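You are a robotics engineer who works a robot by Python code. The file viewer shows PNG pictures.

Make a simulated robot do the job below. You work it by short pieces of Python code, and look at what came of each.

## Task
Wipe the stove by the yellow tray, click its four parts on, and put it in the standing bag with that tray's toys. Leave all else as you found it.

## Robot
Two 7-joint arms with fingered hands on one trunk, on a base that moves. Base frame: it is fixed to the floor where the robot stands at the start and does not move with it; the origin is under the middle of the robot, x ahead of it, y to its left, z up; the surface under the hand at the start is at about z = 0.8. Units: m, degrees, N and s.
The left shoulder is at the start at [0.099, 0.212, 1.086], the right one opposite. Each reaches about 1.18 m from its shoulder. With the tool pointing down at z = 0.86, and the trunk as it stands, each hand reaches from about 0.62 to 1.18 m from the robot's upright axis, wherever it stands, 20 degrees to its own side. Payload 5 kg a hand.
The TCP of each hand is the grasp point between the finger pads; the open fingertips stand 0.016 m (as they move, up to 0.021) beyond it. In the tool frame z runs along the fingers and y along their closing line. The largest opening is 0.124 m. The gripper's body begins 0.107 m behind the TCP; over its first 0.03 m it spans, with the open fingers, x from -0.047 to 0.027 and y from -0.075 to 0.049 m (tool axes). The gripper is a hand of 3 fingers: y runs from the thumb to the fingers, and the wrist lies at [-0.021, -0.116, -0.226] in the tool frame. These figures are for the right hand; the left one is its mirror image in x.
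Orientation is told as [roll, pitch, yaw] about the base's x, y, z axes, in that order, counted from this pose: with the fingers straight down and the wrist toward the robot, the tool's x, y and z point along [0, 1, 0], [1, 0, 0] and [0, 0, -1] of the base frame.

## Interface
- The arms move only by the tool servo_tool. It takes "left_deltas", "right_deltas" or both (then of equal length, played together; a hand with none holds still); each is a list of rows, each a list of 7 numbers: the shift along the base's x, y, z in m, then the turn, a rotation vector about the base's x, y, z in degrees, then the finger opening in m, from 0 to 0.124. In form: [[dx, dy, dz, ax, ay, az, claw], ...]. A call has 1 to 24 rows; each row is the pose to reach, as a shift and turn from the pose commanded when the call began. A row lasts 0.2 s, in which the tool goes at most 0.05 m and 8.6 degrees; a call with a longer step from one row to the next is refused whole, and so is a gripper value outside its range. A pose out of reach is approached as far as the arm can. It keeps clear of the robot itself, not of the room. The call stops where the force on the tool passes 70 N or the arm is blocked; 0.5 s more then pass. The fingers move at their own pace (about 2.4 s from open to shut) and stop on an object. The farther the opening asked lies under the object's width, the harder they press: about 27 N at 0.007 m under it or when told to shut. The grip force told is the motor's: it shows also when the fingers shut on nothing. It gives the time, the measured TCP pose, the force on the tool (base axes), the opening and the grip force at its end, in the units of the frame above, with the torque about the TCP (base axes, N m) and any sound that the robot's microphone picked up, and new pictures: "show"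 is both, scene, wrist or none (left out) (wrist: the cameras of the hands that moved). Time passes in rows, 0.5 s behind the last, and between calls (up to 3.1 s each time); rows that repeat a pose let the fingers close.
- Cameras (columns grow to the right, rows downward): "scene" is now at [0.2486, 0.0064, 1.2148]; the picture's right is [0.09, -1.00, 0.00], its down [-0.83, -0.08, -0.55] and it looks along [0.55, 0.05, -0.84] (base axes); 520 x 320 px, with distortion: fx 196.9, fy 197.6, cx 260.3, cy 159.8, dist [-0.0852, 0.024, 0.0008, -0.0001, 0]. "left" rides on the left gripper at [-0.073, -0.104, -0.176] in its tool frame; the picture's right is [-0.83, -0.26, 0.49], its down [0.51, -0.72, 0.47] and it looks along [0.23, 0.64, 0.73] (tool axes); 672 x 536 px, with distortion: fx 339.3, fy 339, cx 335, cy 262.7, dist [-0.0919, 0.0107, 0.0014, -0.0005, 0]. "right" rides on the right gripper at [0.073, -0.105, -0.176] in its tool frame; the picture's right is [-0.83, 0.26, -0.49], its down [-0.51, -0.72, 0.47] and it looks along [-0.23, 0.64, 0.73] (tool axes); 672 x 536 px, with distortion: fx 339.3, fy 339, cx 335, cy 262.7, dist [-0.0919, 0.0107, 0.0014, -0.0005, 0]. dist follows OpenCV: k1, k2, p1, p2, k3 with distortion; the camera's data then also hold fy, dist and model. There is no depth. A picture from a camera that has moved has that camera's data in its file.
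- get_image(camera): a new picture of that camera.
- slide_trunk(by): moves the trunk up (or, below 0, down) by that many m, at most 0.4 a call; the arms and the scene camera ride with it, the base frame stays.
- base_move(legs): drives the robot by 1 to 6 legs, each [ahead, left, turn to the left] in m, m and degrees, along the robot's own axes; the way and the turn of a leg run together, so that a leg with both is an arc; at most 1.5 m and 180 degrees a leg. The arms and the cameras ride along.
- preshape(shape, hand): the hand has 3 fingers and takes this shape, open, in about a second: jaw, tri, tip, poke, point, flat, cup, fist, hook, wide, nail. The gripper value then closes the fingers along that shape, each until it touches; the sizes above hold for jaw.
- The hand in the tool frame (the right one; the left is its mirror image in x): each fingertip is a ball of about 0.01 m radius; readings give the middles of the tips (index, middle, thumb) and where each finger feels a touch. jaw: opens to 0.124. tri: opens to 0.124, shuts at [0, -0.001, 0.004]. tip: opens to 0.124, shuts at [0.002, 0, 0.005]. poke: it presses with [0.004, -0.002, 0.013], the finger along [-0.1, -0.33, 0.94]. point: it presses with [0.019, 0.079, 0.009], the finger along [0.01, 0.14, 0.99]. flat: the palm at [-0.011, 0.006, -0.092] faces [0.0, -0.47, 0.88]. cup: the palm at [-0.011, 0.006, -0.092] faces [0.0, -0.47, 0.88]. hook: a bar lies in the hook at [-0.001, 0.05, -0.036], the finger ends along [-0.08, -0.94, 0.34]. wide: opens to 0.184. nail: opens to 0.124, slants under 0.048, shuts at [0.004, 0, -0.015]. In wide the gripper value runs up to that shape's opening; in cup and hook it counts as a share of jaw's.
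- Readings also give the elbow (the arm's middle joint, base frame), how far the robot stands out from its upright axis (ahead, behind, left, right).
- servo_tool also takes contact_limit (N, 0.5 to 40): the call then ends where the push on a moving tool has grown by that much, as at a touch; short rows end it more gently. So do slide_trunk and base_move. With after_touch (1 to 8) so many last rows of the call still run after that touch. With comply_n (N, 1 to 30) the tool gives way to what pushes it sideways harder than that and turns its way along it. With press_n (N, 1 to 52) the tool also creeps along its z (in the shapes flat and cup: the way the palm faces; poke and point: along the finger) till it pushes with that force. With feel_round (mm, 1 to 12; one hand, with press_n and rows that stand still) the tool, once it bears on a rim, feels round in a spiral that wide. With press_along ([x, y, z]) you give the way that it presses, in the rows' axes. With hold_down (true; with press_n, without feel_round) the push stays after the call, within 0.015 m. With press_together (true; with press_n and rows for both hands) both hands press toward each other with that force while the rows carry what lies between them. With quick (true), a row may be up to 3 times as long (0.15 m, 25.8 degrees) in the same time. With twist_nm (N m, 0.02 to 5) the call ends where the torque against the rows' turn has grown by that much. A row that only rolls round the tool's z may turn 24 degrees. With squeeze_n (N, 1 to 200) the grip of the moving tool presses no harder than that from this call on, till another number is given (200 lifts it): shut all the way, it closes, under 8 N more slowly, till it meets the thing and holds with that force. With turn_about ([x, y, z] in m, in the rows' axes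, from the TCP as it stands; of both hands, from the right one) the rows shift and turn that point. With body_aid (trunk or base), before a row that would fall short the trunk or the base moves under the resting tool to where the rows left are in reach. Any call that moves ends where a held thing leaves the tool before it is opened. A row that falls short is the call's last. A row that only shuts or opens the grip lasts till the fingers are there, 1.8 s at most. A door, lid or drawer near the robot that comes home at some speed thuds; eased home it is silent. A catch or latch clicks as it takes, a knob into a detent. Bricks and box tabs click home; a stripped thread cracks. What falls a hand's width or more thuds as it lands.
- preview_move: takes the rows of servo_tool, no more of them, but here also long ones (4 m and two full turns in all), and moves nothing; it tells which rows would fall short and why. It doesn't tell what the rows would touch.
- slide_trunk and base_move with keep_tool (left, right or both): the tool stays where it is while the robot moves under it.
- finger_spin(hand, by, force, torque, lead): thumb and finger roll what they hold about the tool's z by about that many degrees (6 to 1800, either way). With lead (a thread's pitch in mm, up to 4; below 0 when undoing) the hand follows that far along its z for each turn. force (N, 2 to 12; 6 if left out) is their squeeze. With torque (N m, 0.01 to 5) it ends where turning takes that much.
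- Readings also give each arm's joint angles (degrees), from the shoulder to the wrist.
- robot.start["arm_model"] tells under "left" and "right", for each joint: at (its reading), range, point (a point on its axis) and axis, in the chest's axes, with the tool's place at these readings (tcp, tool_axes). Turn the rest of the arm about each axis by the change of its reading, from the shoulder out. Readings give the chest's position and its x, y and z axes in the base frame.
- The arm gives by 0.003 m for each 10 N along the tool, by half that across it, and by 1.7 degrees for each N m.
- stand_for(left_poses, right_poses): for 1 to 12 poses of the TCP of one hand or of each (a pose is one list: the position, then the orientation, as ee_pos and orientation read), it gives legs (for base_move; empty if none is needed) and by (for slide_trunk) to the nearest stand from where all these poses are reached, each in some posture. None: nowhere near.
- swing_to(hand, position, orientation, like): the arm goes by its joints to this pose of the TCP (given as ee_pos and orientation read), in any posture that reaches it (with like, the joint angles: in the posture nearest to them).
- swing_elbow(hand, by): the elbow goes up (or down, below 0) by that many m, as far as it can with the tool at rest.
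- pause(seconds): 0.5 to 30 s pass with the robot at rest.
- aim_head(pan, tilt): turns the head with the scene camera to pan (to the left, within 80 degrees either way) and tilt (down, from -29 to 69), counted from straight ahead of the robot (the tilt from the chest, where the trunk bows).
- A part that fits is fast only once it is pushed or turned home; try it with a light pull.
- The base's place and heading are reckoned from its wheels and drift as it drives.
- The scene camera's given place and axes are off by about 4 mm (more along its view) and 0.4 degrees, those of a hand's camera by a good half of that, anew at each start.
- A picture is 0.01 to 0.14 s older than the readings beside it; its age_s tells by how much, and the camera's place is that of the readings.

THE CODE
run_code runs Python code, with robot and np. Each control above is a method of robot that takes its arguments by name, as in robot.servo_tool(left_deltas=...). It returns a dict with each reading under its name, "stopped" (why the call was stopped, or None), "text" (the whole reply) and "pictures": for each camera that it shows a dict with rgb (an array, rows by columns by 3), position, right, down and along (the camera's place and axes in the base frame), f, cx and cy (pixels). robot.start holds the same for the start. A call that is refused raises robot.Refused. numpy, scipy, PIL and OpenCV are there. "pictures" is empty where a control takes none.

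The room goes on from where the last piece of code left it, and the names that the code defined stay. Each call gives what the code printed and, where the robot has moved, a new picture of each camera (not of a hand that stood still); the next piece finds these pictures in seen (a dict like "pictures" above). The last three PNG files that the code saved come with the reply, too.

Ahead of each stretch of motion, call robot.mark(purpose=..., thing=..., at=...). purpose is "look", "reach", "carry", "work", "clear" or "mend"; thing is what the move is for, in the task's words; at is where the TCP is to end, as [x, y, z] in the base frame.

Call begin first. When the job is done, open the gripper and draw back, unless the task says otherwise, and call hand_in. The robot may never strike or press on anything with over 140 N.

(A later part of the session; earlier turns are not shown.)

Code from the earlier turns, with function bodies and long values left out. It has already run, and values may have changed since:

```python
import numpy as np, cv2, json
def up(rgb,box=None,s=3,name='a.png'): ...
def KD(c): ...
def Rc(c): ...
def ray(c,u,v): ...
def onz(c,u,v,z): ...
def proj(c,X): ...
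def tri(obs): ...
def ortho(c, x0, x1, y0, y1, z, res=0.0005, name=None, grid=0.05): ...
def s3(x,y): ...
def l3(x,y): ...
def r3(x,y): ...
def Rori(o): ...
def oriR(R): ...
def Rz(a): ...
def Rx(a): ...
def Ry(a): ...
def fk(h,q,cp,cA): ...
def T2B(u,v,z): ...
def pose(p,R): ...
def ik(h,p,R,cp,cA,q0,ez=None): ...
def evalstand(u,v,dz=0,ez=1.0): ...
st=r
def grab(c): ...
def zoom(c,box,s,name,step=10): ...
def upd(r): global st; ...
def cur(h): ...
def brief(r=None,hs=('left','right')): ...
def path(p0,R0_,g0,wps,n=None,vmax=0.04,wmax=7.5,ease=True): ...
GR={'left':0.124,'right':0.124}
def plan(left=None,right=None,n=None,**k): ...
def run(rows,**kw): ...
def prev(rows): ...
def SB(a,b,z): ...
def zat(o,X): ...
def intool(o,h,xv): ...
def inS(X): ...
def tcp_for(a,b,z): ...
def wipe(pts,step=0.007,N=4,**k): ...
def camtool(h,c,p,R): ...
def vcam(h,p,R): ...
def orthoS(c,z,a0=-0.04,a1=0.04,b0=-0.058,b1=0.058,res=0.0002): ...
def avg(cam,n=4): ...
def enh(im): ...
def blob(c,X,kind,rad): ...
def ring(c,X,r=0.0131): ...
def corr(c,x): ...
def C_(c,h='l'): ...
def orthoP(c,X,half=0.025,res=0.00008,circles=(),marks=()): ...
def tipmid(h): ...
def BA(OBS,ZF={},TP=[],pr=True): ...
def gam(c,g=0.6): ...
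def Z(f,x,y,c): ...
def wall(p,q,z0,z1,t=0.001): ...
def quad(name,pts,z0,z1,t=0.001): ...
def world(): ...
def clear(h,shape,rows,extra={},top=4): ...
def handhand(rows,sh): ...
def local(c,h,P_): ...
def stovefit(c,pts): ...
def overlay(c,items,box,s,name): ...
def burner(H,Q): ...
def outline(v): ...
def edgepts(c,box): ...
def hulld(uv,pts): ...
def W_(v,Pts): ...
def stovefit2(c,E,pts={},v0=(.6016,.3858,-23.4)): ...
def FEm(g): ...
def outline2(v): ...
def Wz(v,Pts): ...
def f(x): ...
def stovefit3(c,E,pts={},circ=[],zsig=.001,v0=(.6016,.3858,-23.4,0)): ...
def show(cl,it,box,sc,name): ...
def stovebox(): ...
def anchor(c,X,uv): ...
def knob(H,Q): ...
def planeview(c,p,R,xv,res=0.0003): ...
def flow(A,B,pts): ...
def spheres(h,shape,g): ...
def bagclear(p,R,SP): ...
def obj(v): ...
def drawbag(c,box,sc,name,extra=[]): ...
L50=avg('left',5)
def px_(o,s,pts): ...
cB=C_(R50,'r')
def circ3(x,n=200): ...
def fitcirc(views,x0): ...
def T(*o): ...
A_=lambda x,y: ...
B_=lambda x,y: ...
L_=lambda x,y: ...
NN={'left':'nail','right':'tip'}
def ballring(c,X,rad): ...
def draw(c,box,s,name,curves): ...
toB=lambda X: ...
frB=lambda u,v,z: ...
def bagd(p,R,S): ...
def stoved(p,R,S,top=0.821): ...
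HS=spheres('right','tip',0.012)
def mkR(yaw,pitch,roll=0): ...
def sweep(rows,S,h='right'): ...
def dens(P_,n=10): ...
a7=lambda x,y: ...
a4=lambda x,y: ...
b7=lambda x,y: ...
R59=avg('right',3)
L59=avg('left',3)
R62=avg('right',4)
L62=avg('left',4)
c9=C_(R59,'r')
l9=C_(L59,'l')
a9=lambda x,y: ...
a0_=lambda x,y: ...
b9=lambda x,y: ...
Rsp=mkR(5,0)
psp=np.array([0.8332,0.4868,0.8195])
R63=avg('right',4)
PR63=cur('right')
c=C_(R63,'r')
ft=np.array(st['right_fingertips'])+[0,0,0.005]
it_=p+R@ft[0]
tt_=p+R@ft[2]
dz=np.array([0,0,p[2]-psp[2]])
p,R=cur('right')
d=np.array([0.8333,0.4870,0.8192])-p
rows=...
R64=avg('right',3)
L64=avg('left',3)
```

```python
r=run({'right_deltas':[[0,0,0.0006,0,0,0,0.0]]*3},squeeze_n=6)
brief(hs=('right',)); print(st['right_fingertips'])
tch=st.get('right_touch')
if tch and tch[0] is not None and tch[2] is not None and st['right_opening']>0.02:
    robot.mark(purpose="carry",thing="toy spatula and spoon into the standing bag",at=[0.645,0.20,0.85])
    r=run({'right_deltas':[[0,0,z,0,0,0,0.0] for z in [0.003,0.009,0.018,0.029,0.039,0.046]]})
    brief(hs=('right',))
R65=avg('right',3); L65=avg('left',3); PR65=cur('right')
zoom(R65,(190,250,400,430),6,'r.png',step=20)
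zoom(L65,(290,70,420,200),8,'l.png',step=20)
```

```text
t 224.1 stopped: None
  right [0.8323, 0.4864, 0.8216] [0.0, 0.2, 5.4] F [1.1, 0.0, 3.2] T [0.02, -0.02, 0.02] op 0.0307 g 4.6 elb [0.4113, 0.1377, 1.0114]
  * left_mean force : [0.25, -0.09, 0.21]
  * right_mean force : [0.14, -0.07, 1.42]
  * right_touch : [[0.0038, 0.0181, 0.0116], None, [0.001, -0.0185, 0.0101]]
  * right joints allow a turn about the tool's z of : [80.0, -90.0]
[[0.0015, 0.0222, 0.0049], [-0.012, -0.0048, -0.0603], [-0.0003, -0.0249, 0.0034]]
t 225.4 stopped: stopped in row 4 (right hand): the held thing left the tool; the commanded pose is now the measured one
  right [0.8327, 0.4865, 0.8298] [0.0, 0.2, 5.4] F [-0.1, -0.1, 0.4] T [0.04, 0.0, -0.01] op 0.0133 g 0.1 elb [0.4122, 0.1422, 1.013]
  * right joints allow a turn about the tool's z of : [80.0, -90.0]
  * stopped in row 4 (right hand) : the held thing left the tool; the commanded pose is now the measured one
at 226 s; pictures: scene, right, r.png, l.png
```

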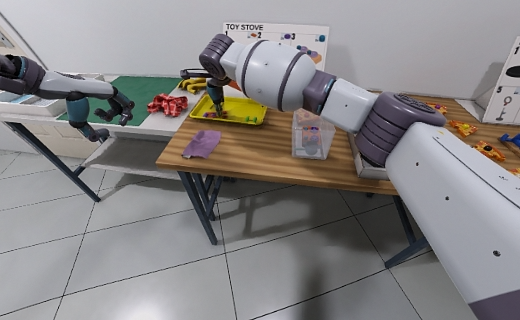

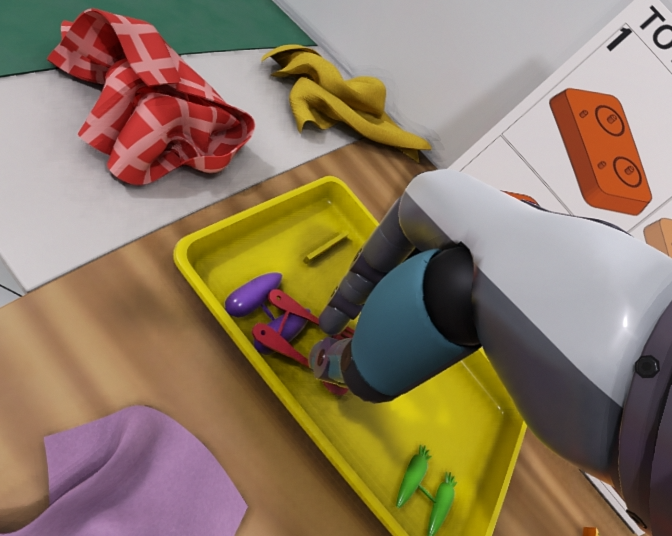

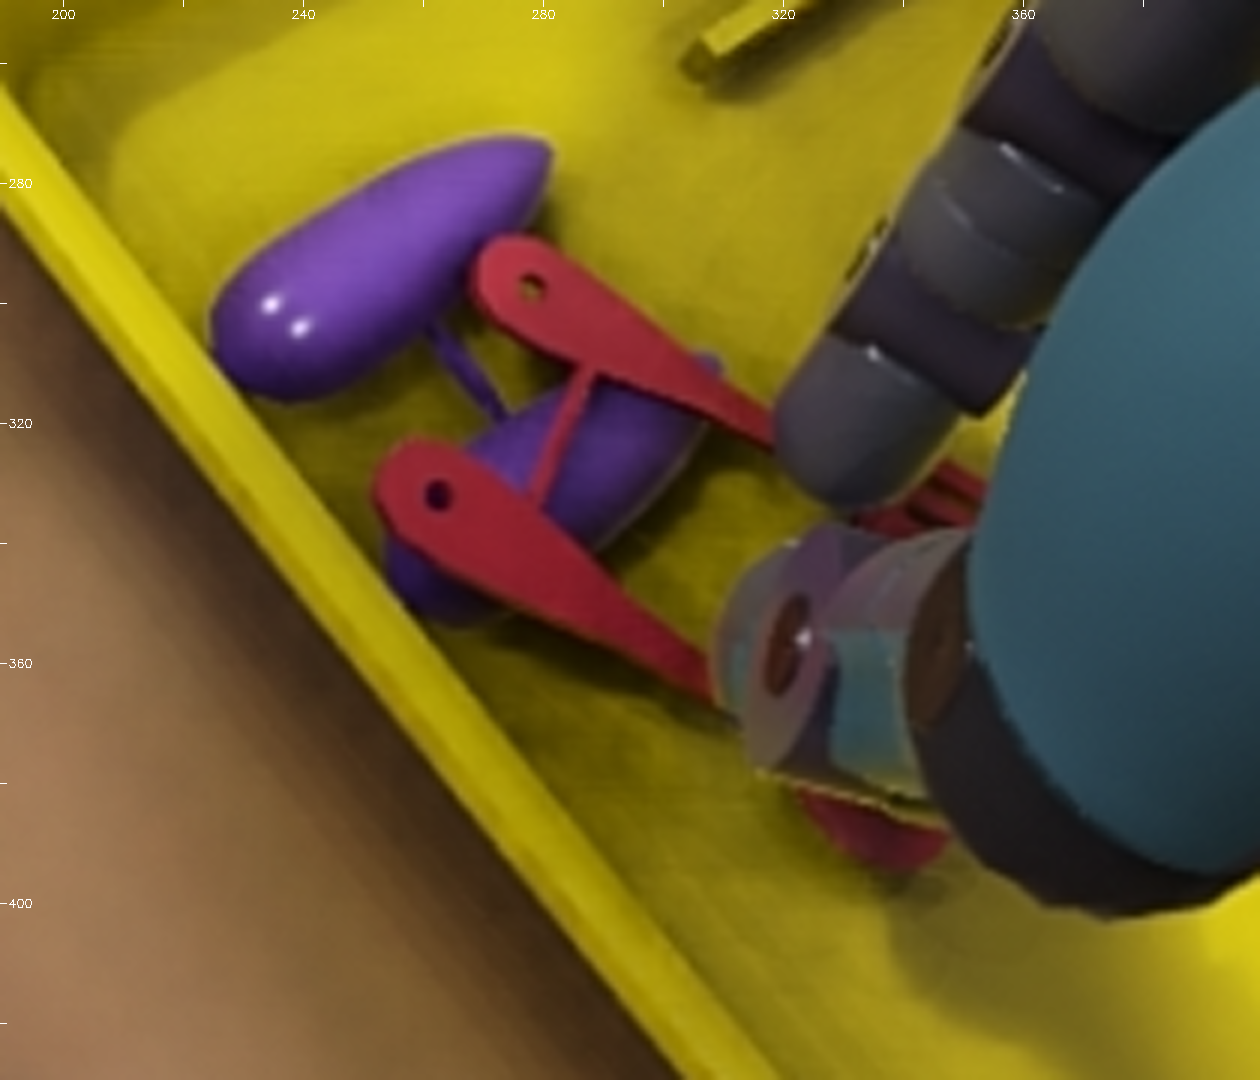

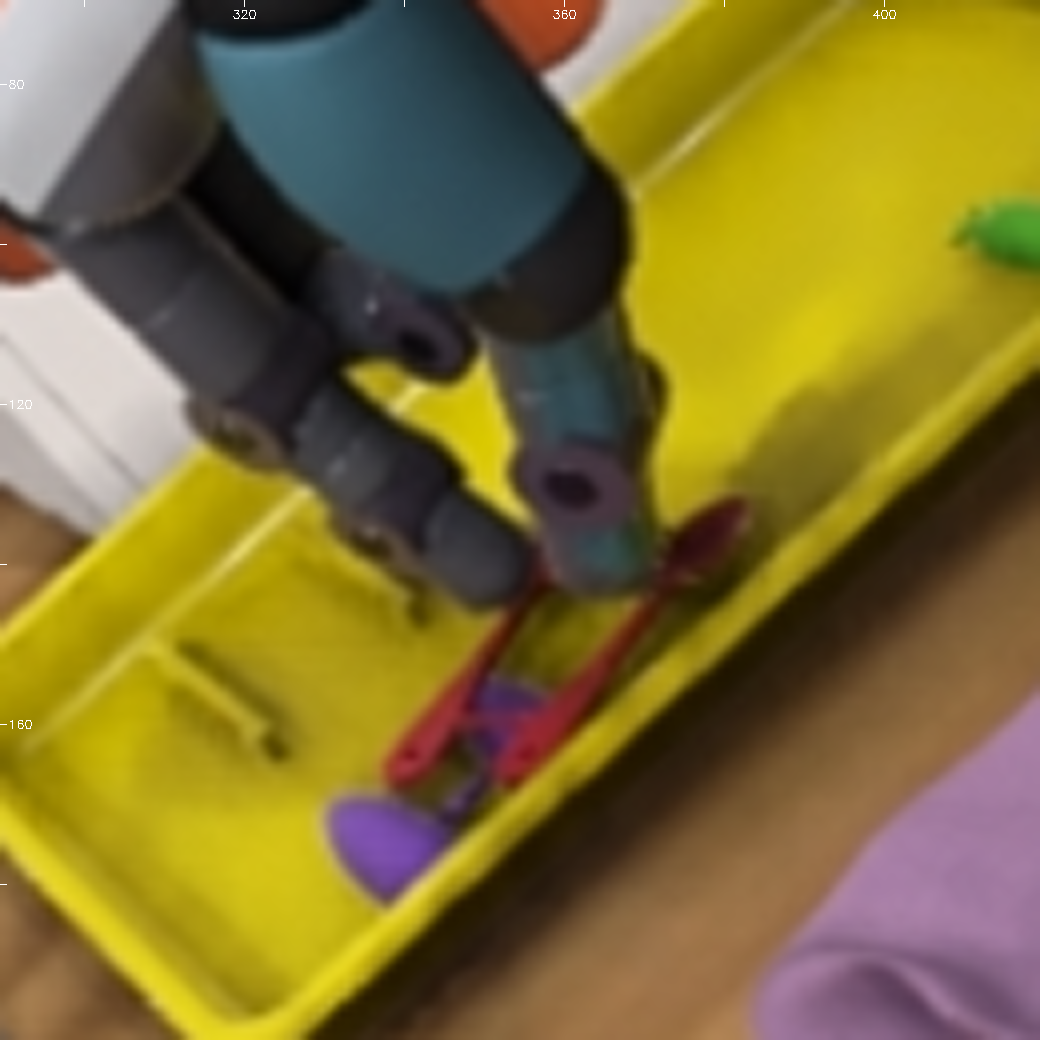

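```python
c3=C_(R63,'r'); c5=C_(R65,'r'); c64=C_(R64,'r')
a3=lambda x,y:(c3,(210,260),6,x,y); a5=lambda x,y:(c5,(190,250),6,x,y); a64=lambda x,y:(c64,(210,260),6,x,y)
print('rib1 end face',T(a0_(620,38),a9(344,52),a3(521,68),a5(699,64)))
print('rib2 end face',T(a0_(862,195),a9(545,182)))
print('spat hole',T(a0_(441,274),a9(264,286),a3(366,285),a64(460,184)))
print('spoon hole',T(a0_(384,473),a9(240,471),a3(278,488),a64(362,394)))
print('spat neck',T(a0_(862,364),a9(572,332),a3(683,468),a64(795,398)))
print('spat slot mid',T(a0_(962,382),a9(645,342),a3(762,505)))
print('eggL far',T(a0_(478,150),a9(248,160),a3(385,148),a64(466,50)))
print('ebarL',T(a0_(385,335),a9(203,341),a3(278,330),a64(348,238)))
print('now spat hole',T(a5(532,286),(C_(L65,'l'),(290,70),8,410,760)), 'before',T(a64(460,184),(C_(L64,'l'),(300,80),9,360,752)))
for z in (0.816,0.82): print([onz(c5,*px_((190,250),6,[xy])[0],z) for xy in [(532,286),(438,495)]])
zoom(R62,(0,30,110,120),11,'r.png',step=20)
zoom(gam(L62,0.8),(320,115,400,190),14,'l.png',step=10)
```

```text
rib1 end face (array([0.8909, 0.5251, 0.8029]), [0.0009, 0.0005, 0.0004, 0.0016])
rib2 end face (array([0.8749, 0.49  , 0.808 ]), [0.0002, 0.0002])
spat hole (array([0.8426, 0.5295, 0.8144]), [0.0009, 0.0011, 0.0008, 0.0008])
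spoon hole (array([0.8164, 0.5265, 0.8128]), [0.0006, 0.001, 0.0007, 0.0012])
spat neck (array([0.8495, 0.4826, 0.8078]), [0.0006, 0.0008, 0.0007, 0.0015])
spat slot mid (array([0.8503, 0.4709, 0.8099]), [0.0002, 0.0001, 0.0002])
eggL far (array([0.8693, 0.5352, 0.8   ]), [0.0006, 0.0009, 0.0008, 0.0015])
ebarL (array([0.8379, 0.5349, 0.8023]), [0.0009, 0.001, 0.0008, 0.002])
now spat hole (array([0.8384, 0.5299, 0.8155]), [0.0006, 0.0006]) before (array([0.8396, 0.5298, 0.8167]), [0.0012, 0.0012])
[array([0.8387, 0.5303, 0.816 ]), array([0.812 , 0.5275, 0.816 ])]
[array([0.8362, 0.5308, 0.82  ]), array([0.8101, 0.528 , 0.82  ])]
at 226 s; pictures: r.png, l.png
```

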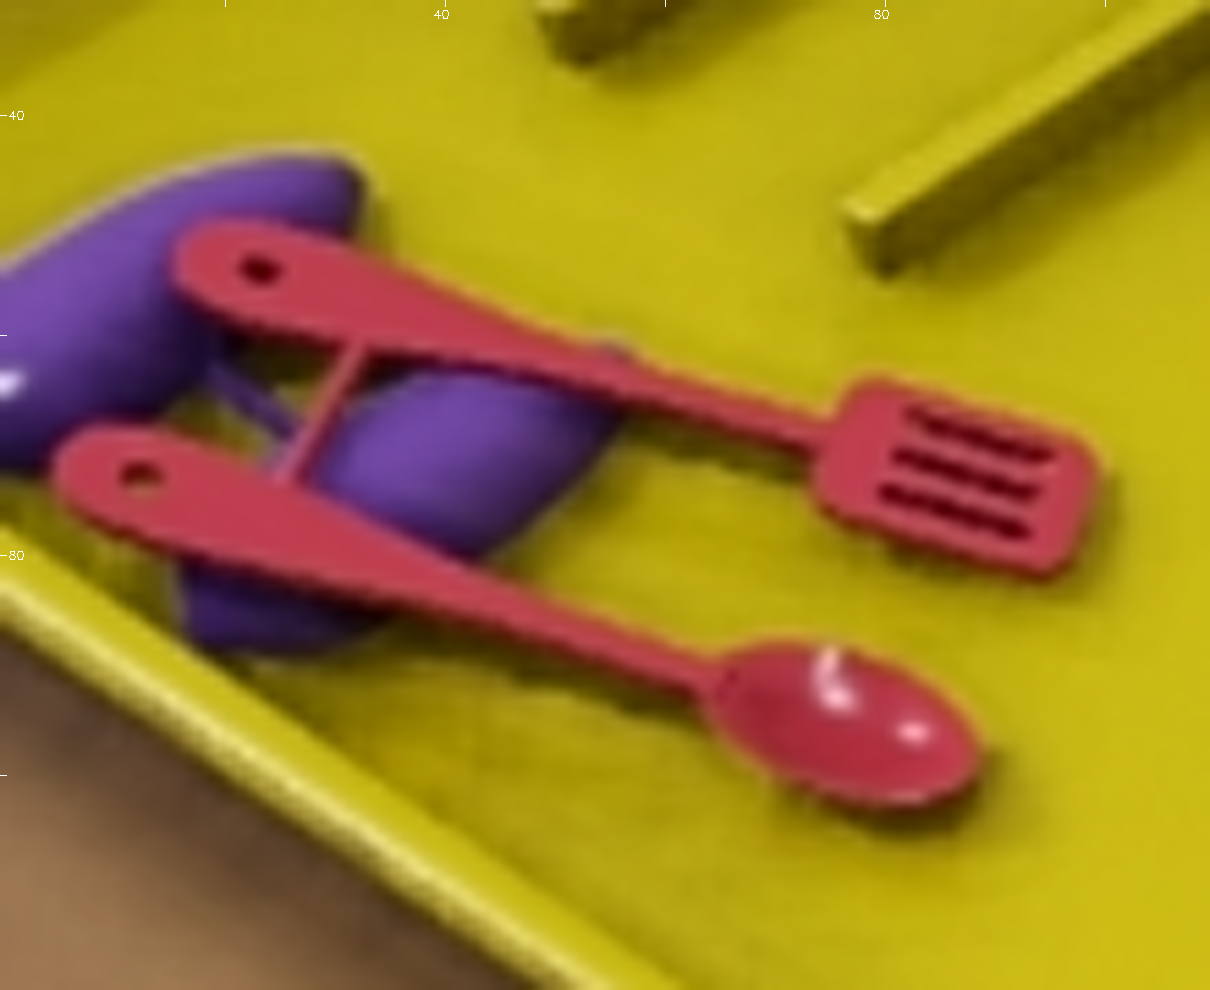

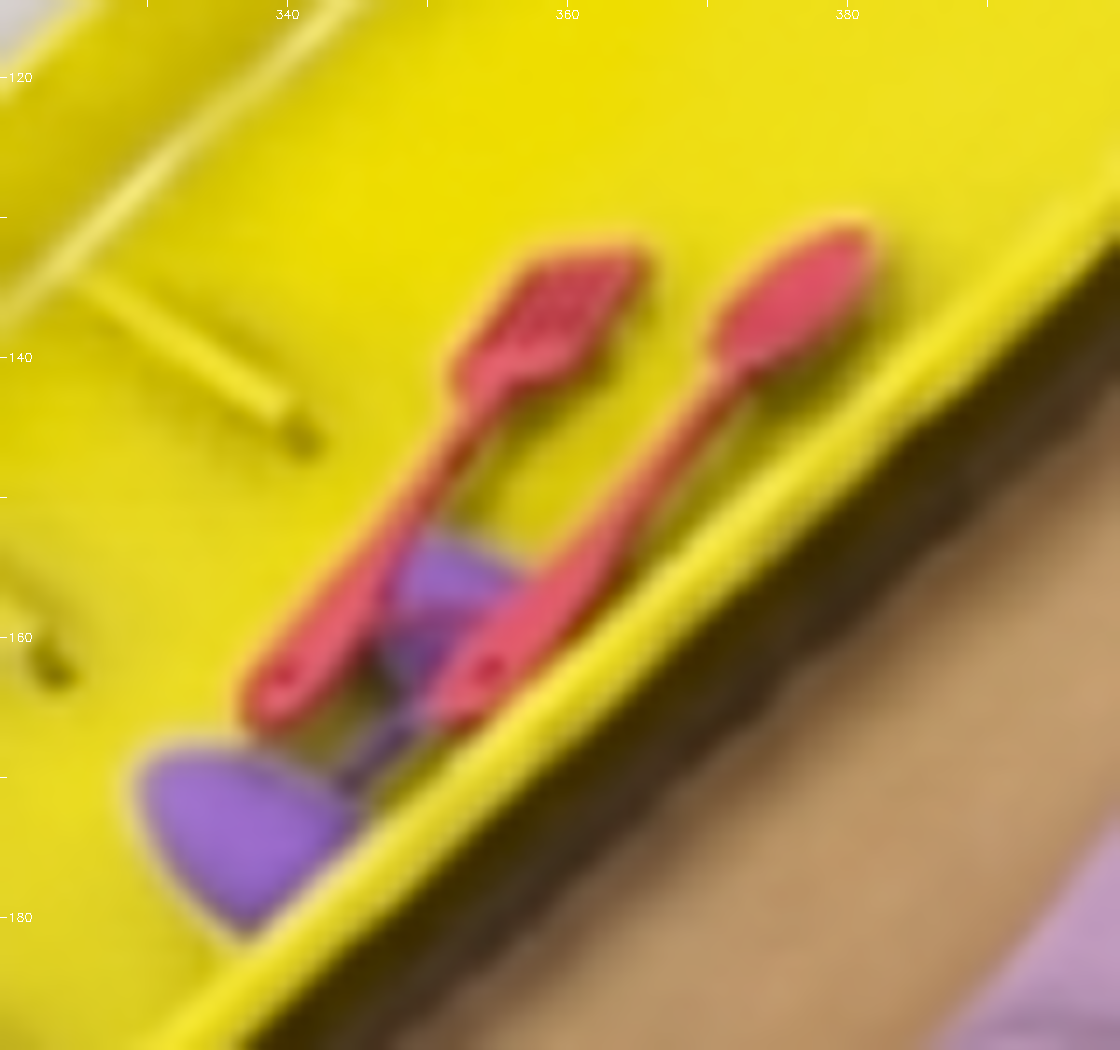

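```python
for g in (0.012,0.05):
    print(g,[(nm,list(np.round(q,4)),rad) for q,rad,nm in spheres('right','nail',g)[:11]])
# tray inner top edge from the last close views
for nm,c_,o_,s_,pts in [('front R63',c3,(210,260),6,[(0,300),(250,597),(570,1020)]),('front R64',c64,(210,260),6,[(0,130),(310,520),(700,1010)]),('front R65',c5,(190,250),6,[(0,85),(390,590),(775,1075)])]:
    for z in (0.818,0.822):
        print(nm,z,[np.round(onz(c_,*u,z)[:2],4) for u in px_(o_,s_,pts)])
ortho(c5,0.76,0.92,0.42,0.63,0.820,res=0.0002,name='o.png',grid=0.02)
ortho(c3,0.76,0.92,0.42,0.63,0.820,res=0.0002,name='o2.png',grid=0.02)
zoom(gam(L50,0.7),(370,0,470,70),12,'l.png',step=10)
```

```text
0.012 [('ttip', [np.float64(0.003), np.float64(-0.0165), np.float64(-0.015)], 0.012), ('tIP', [np.float64(0.0), np.float64(-0.0435), np.float64(-0.029)], 0.014), ('tMCP', [np.float64(0.0), np.float64(-0.0479), np.float64(-0.066)], 0.017), ('tbase', [np.float64(0.0), np.float64(-0.043), np.float64(-0.1)], 0.02), ('itip', [np.float64(0.003), np.float64(0.0165), np.float64(-0.015)], 0.0115), ('iDIP', [np.float64(0.003), np.float64(0.0355), np.float64(-0.025)], 0.0125), ('iPIP', [np.float64(0.0095), np.float64(0.0554), np.float64(-0.044)], 0.0135), ('iMCP', [np.float64(0.016), np.float64(0.036), np.float64(-0.097)], 0.015), ('mPIP', [np.float64(-0.016), np.float64(0.033), np.float64(-0.033)], 0.0145), ('mDIP', [np.float64(-0.014), np.float64(-0.003), np.float64(-0.045)], 0.013), ('mMCP', [np.float64(-0.023), np.float64(0.036), np.float64(-0.097)], 0.015)]
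0.05 [('ttip', [np.float64(0.0027), np.float64(-0.0355), np.float64(-0.0133)], 0.012), ('tIP', [np.float64(0.0), np.float64(-0.0611), np.float64(-0.0284)], 0.014), ('tMCP', [np.float64(0.0), np.float64(-0.0517), np.float64(-0.066)], 0.017), ('tbase', [np.float64(0.0), np.float64(-0.043), np.float64(-0.1)], 0.02), ('itip', [np.float64(0.003), np.float64(0.0355), np.float64(-0.0133)], 0.0115), ('iDIP', [np.float64(0.003), np.float64(0.0535), np.float64(-0.0241)], 0.0125), ('iPIP', [np.float64(0.0095), np.float64(0.06), np.float64(-0.044)], 0.0135), ('iMCP', [np.float64(0.016), np.float64(0.036), np.float64(-0.097)], 0.015), ('mPIP', [np.float64(-0.016), np.float64(0.033), np.float64(-0.033)], 0.0145), ('mDIP', [np.float64(-0.014), np.float64(-0.003), np.float64(-0.045)], 0.013), ('mMCP', [np.float64(-0.023), np.float64(0.036), np.float64(-0.097)], 0.015)]
front R63 0.818 [array([0.8157, 0.5624]), array([0.8027, 0.5233]), array([0.7817, 0.4723])]
front R63 0.822 [array([0.8139, 0.5623]), array([0.8012, 0.5239]), array([0.7806, 0.4738])]
front R64 0.818 [array([0.8156, 0.571 ]), array([0.7998, 0.5266]), array([0.7795, 0.4726])]
front R64 0.822 [array([0.8135, 0.5705]), array([0.798 , 0.5272]), array([0.7782, 0.4744])]
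front R65 0.818 [array([0.822 , 0.5868]), array([0.8  , 0.527]), array([0.779 , 0.4713])]
front R65 0.822 [array([0.8199, 0.586 ]), array([0.7983, 0.5275]), array([0.7778, 0.473 ])]
at 226 s; pictures: o.png, o2.png, l.png
```

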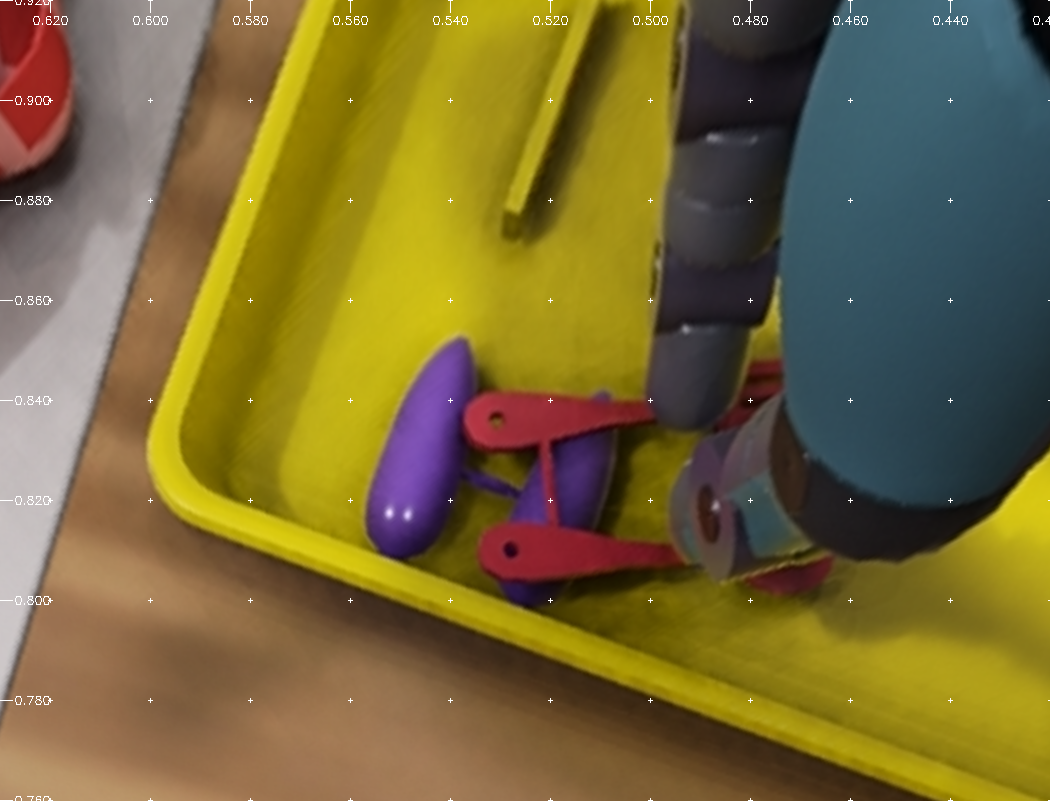

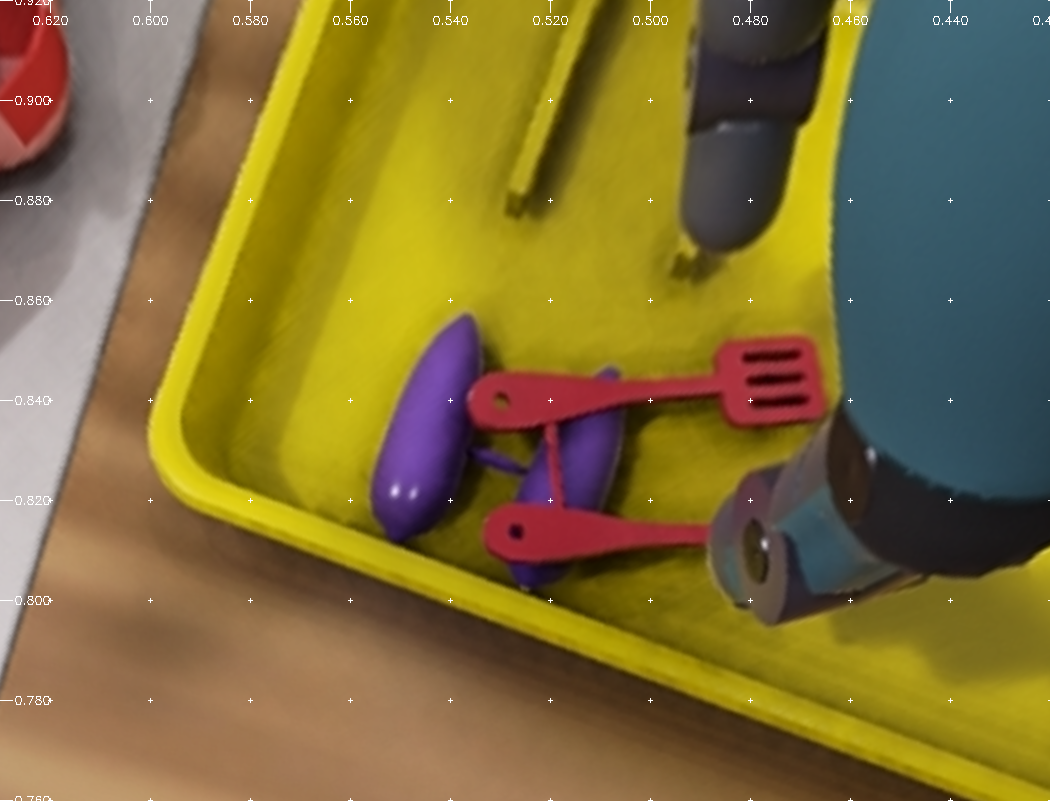

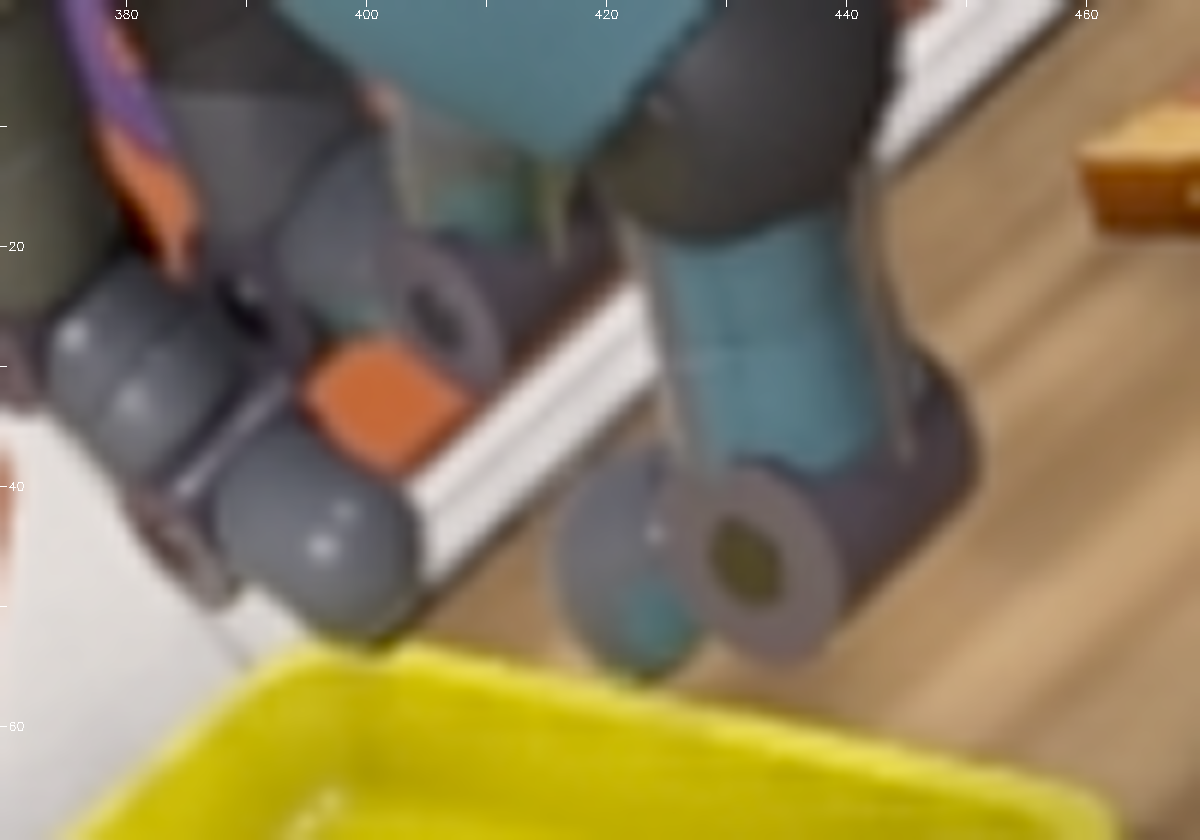

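```python
Rn=mkR(12,10); Xn=np.array([0.8443,0.4940,0.8138]); pn=Xn-Rn@np.array([0.0035,0,-0.0145]); print(pn)
robot.mark(purpose="mend",thing="toy spatula and spoon (grip slipped, take it with the nails)",at=list(pn))
rows=plan(right=[(pn+[0,0,0.052],Rn,0.0)],n=4); r=run(rows)
upd(robot.preshape(shape='nail',hand='right')); GR['right']=0.124; NN={'left':'nail','right':'nail'}
p,R=cur('right'); d=pn+[0,0,0.024]-p
rows={'right_deltas':[[d[0]*b,d[1]*b,d[2]*b,0,0,0,0.012] for b in [0.02,0.05,0.1,0.17,0.27,0.4,0.55,0.7,0.85,0.95,1]]}
r=run(rows)
brief(hs=('right',)); print(st['right_fingertips'])
R66=avg('right',4); L66=avg('left',3); PR66=cur('right')
zoom(R66,(210,260,400,430),6,'r.png',step=20)
zoom(L66,(300,80,420,200),9,'l.png',step=20)
```

```text
[0.8426 0.4901 0.7995]
t 233.3 stopped: None
  right [0.8427, 0.4898, 0.8246] [0.1, 10.1, 11.9] F [0.5, 0.3, 0.0] T [-0.02, 0.05, 0.01] op 0.0129 g 0.0 elb [0.4235, 0.1748, 1.0524]
  * right joints allow a turn about the tool's z of : [70.0, -60.0]
[[0.0051, 0.0158, -0.0138], [-0.0123, -0.0038, -0.0569], [0.0027, -0.0165, -0.0167]]
at 233 s; pictures: scene, right, r.png, l.png
```

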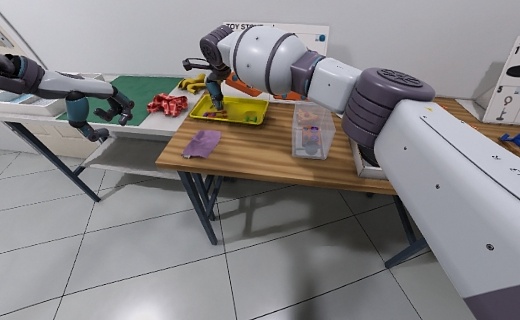

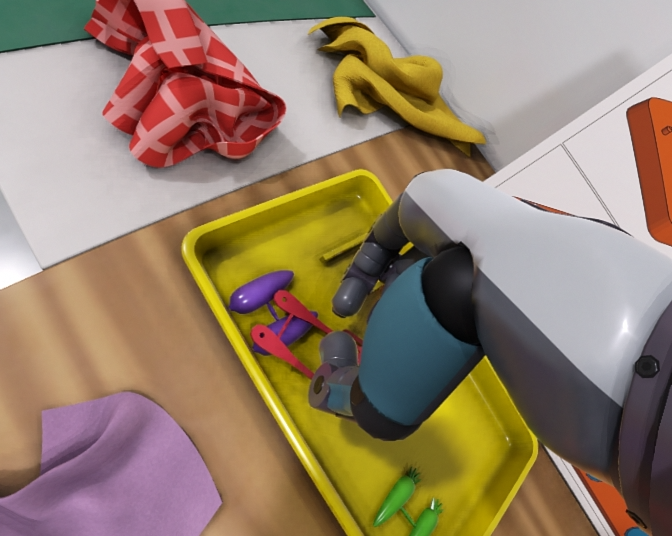

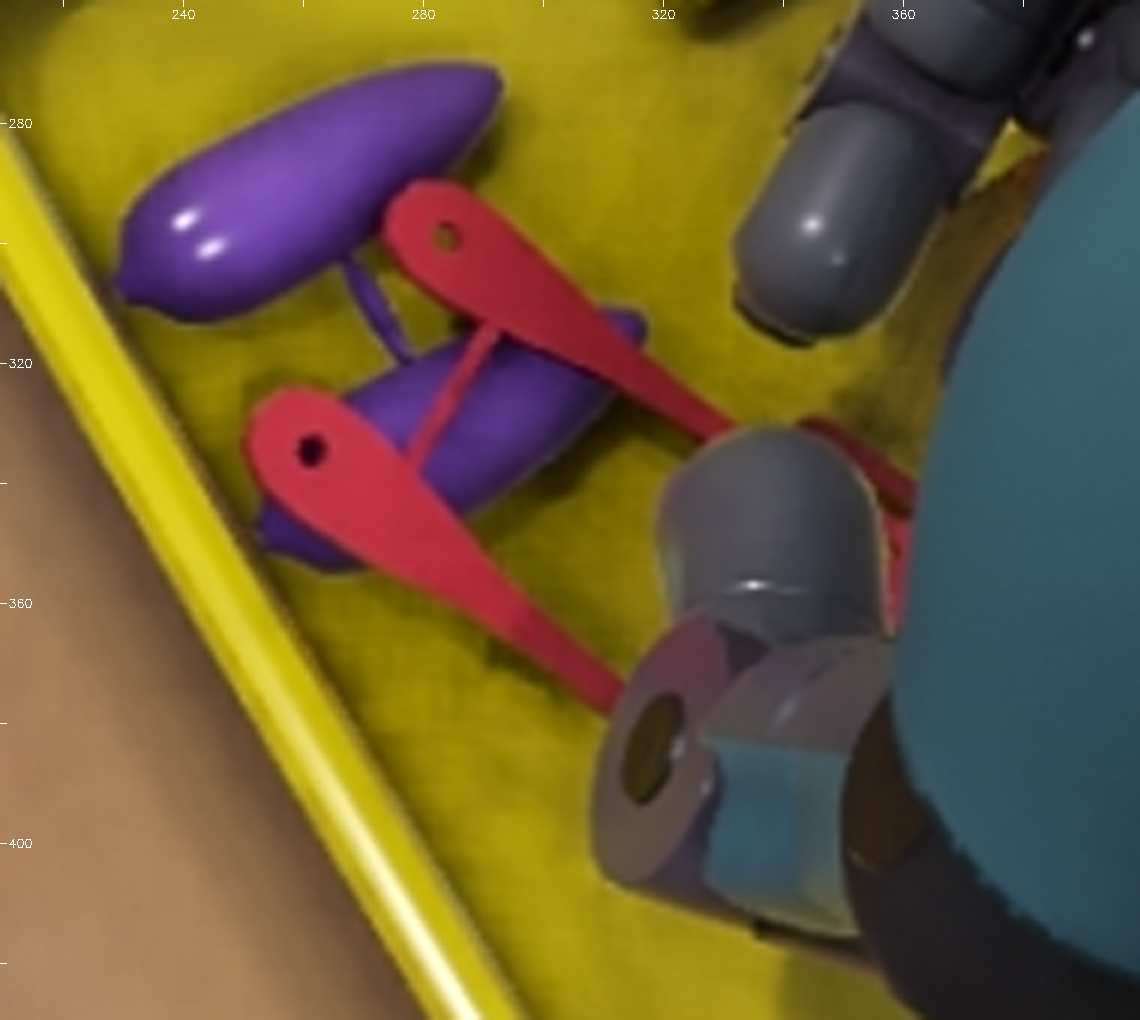

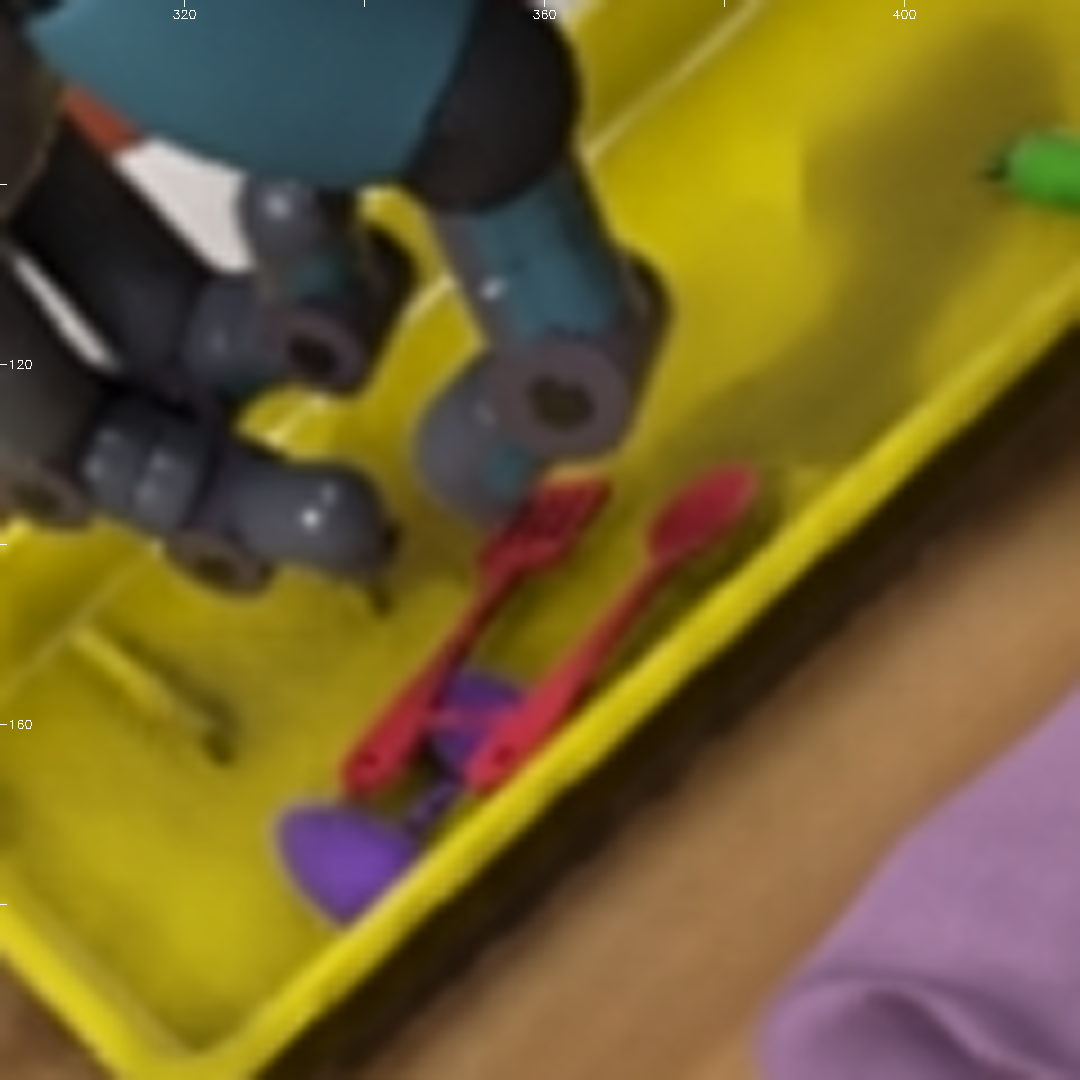

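```python
p,R=PR66; c=C_(R66,'r'); cl_=C_(L66,'l')
ft=np.array(st['right_fingertips']); it_=p+R@ft[0]; tt_=p+R@ft[2]
print('idx pred',(proj(c,it_)[0]-[210,260]+.5)*6,'thumb',(proj(c,tt_)[0]-[210,260]+.5)*6)
ca=local(R66,'right',PR66)
print('anch idx',(proj(ca,it_)[0]-[210,260]+.5)*6,'thumb',(proj(ca,tt_)[0]-[210,260]+.5)*6)
print('left idx',(proj(cl_,it_)[0]-[300,80]+.5)*9,'thumb',(proj(cl_,tt_)[0]-[300,80]+.5)*9)
a6=lambda x,y:(c,(210,260),6,x,y); b6=lambda x,y:(cl_,(300,80),9,x,y)
for nm,o in [('idx',(a6(815,255),b6(335,522))),('thumb',(a6(768,525),b6(478,462))),('IP face',(a6(653,748),b6(560,402))),('hole',(a6(446,236),b6(372,768))),('hole2',(a6(311,450),b6(504,757)))]:
    X,e=T(*o); print(nm,X,e,R.T@(X-p))
for z in (0.808,0.811,0.814):
    print(z,[np.round(onz(c,*u,z),4) for u in px_((210,260),6,[(620,360),(720,428),(610,697)])],[np.round(onz(ca,*u,z),4) for u in px_((210,260),6,[(620,360),(720,428)])])
dz=np.array([0,0,p[2]-0.7995])
draw(ca,(210,260,400,430),6,'r.png',[(ballring(ca,it_,.009),'red'),(ballring(ca,tt_,.0105),'red'),(ballring(ca,it_-dz,.009),'cyan'),(ballring(ca,tt_-dz,.0105),'cyan'),((it_+tt_)/2-dz-[0,0,0.0035],'white')])
```

```text
idx pred [845.0253 252.4582] thumb [801.6599 521.4348]
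anch idx [826.6259 268.9589] thumb [781.204  539.6235]
left idx [321.0109 522.6157] thumb [457.533  450.7118]
idx [0.8549 0.5004 0.8369] [0.0013, 0.0013] [ 0.0078  0.0118 -0.0146]
thumb [0.827  0.4904 0.8414] [0.0012, 0.0012] [ 0.0039 -0.0179 -0.0139]
IP face [0.799  0.4931 0.857 ] [0.0015, 0.0015] [ 0.0123 -0.0471 -0.0245]
hole [0.8397 0.5298 0.8141] [0.0009, 0.0009] [0.0398 0.0071 0.0095]
hole2 [0.8114 0.5267 0.8171] [0.0014, 0.0014] [ 0.0426 -0.0214  0.0115]
0.808 [array([0.8451, 0.5059, 0.808 ]), array([0.8467, 0.4918, 0.808 ]), array([0.8147, 0.4853, 0.808 ])] [array([0.8479, 0.5053, 0.808 ]), array([0.8495, 0.4911, 0.808 ])]
0.811 [array([0.8438, 0.5065, 0.811 ]), array([0.8454, 0.4926, 0.811 ]), array([0.8139, 0.4862, 0.811 ])] [array([0.8466, 0.5059, 0.811 ]), array([0.8482, 0.4919, 0.811 ])]
0.814 [array([0.8425, 0.5071, 0.814 ]), array([0.8441, 0.4934, 0.814 ]), array([0.813 , 0.4871, 0.814 ])] [array([0.8453, 0.5065, 0.814 ]), array([0.8469, 0.4927, 0.814 ])]
at 233 s; pictures: r.png
```

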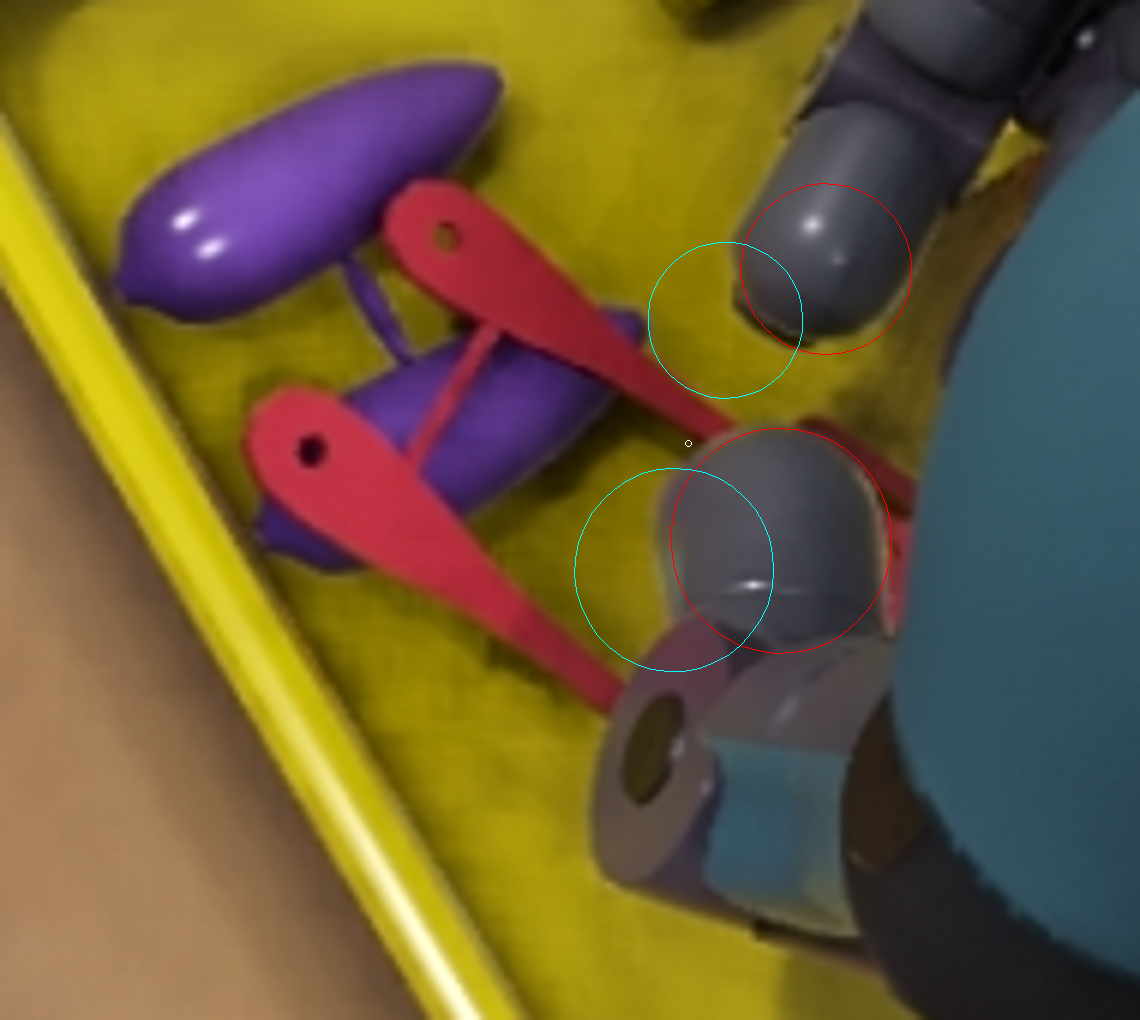

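```python
p,R=cur('right'); d=np.array([0.8447,0.4890,0.7985])-p
rows={'right_deltas':[[d[0]*a,d[1]*a,d[2]*b,0,0,0,0.012] for a,b in [(.6,.18),(1,.36),(1,.53),(1,.68),(1,.81),(1,.91),(1,1)]]}
r=run(rows,contact_limit=1.5)
brief(hs=('right',)); print(st['right_fingertips'])
R67=avg('right',3); L67=avg('left',3); PR67=cur('right')
zoom(R67,(210,250,400,420),6,'r.png',step=20)
zoom(L67,(300,90,420,210),9,'l.png',step=20)
```

```text
t 235.4 stopped: stopped in row 7 (right hand): the force on the tool changed by as much as was asked; the commanded pose now lies on the row's line, as far along as the tool got
  right [0.8421, 0.4884, 0.8011] [0.1, 10.1, 11.9] F [0.6, -0.3, 0.5] T [0.01, -0.02, -0.02] op 0.013 g 0.0 elb [0.4252, 0.1783, 1.0421]
  * right_touch : [[0.0086, 0.021, -0.0045], None, None]
  * right joints allow a turn about the tool's z of : [70.0, -60.0]
  * stopped in row 7 (right hand) : the force on the tool changed by as much as was asked; the commanded pose now lies on the row's line, as far along as the tool got
[[0.0051, 0.0158, -0.0138], [-0.0123, -0.0038, -0.0569], [0.0027, -0.0165, -0.0167]]
at 235 s; pictures: scene, right, r.png, l.png
```

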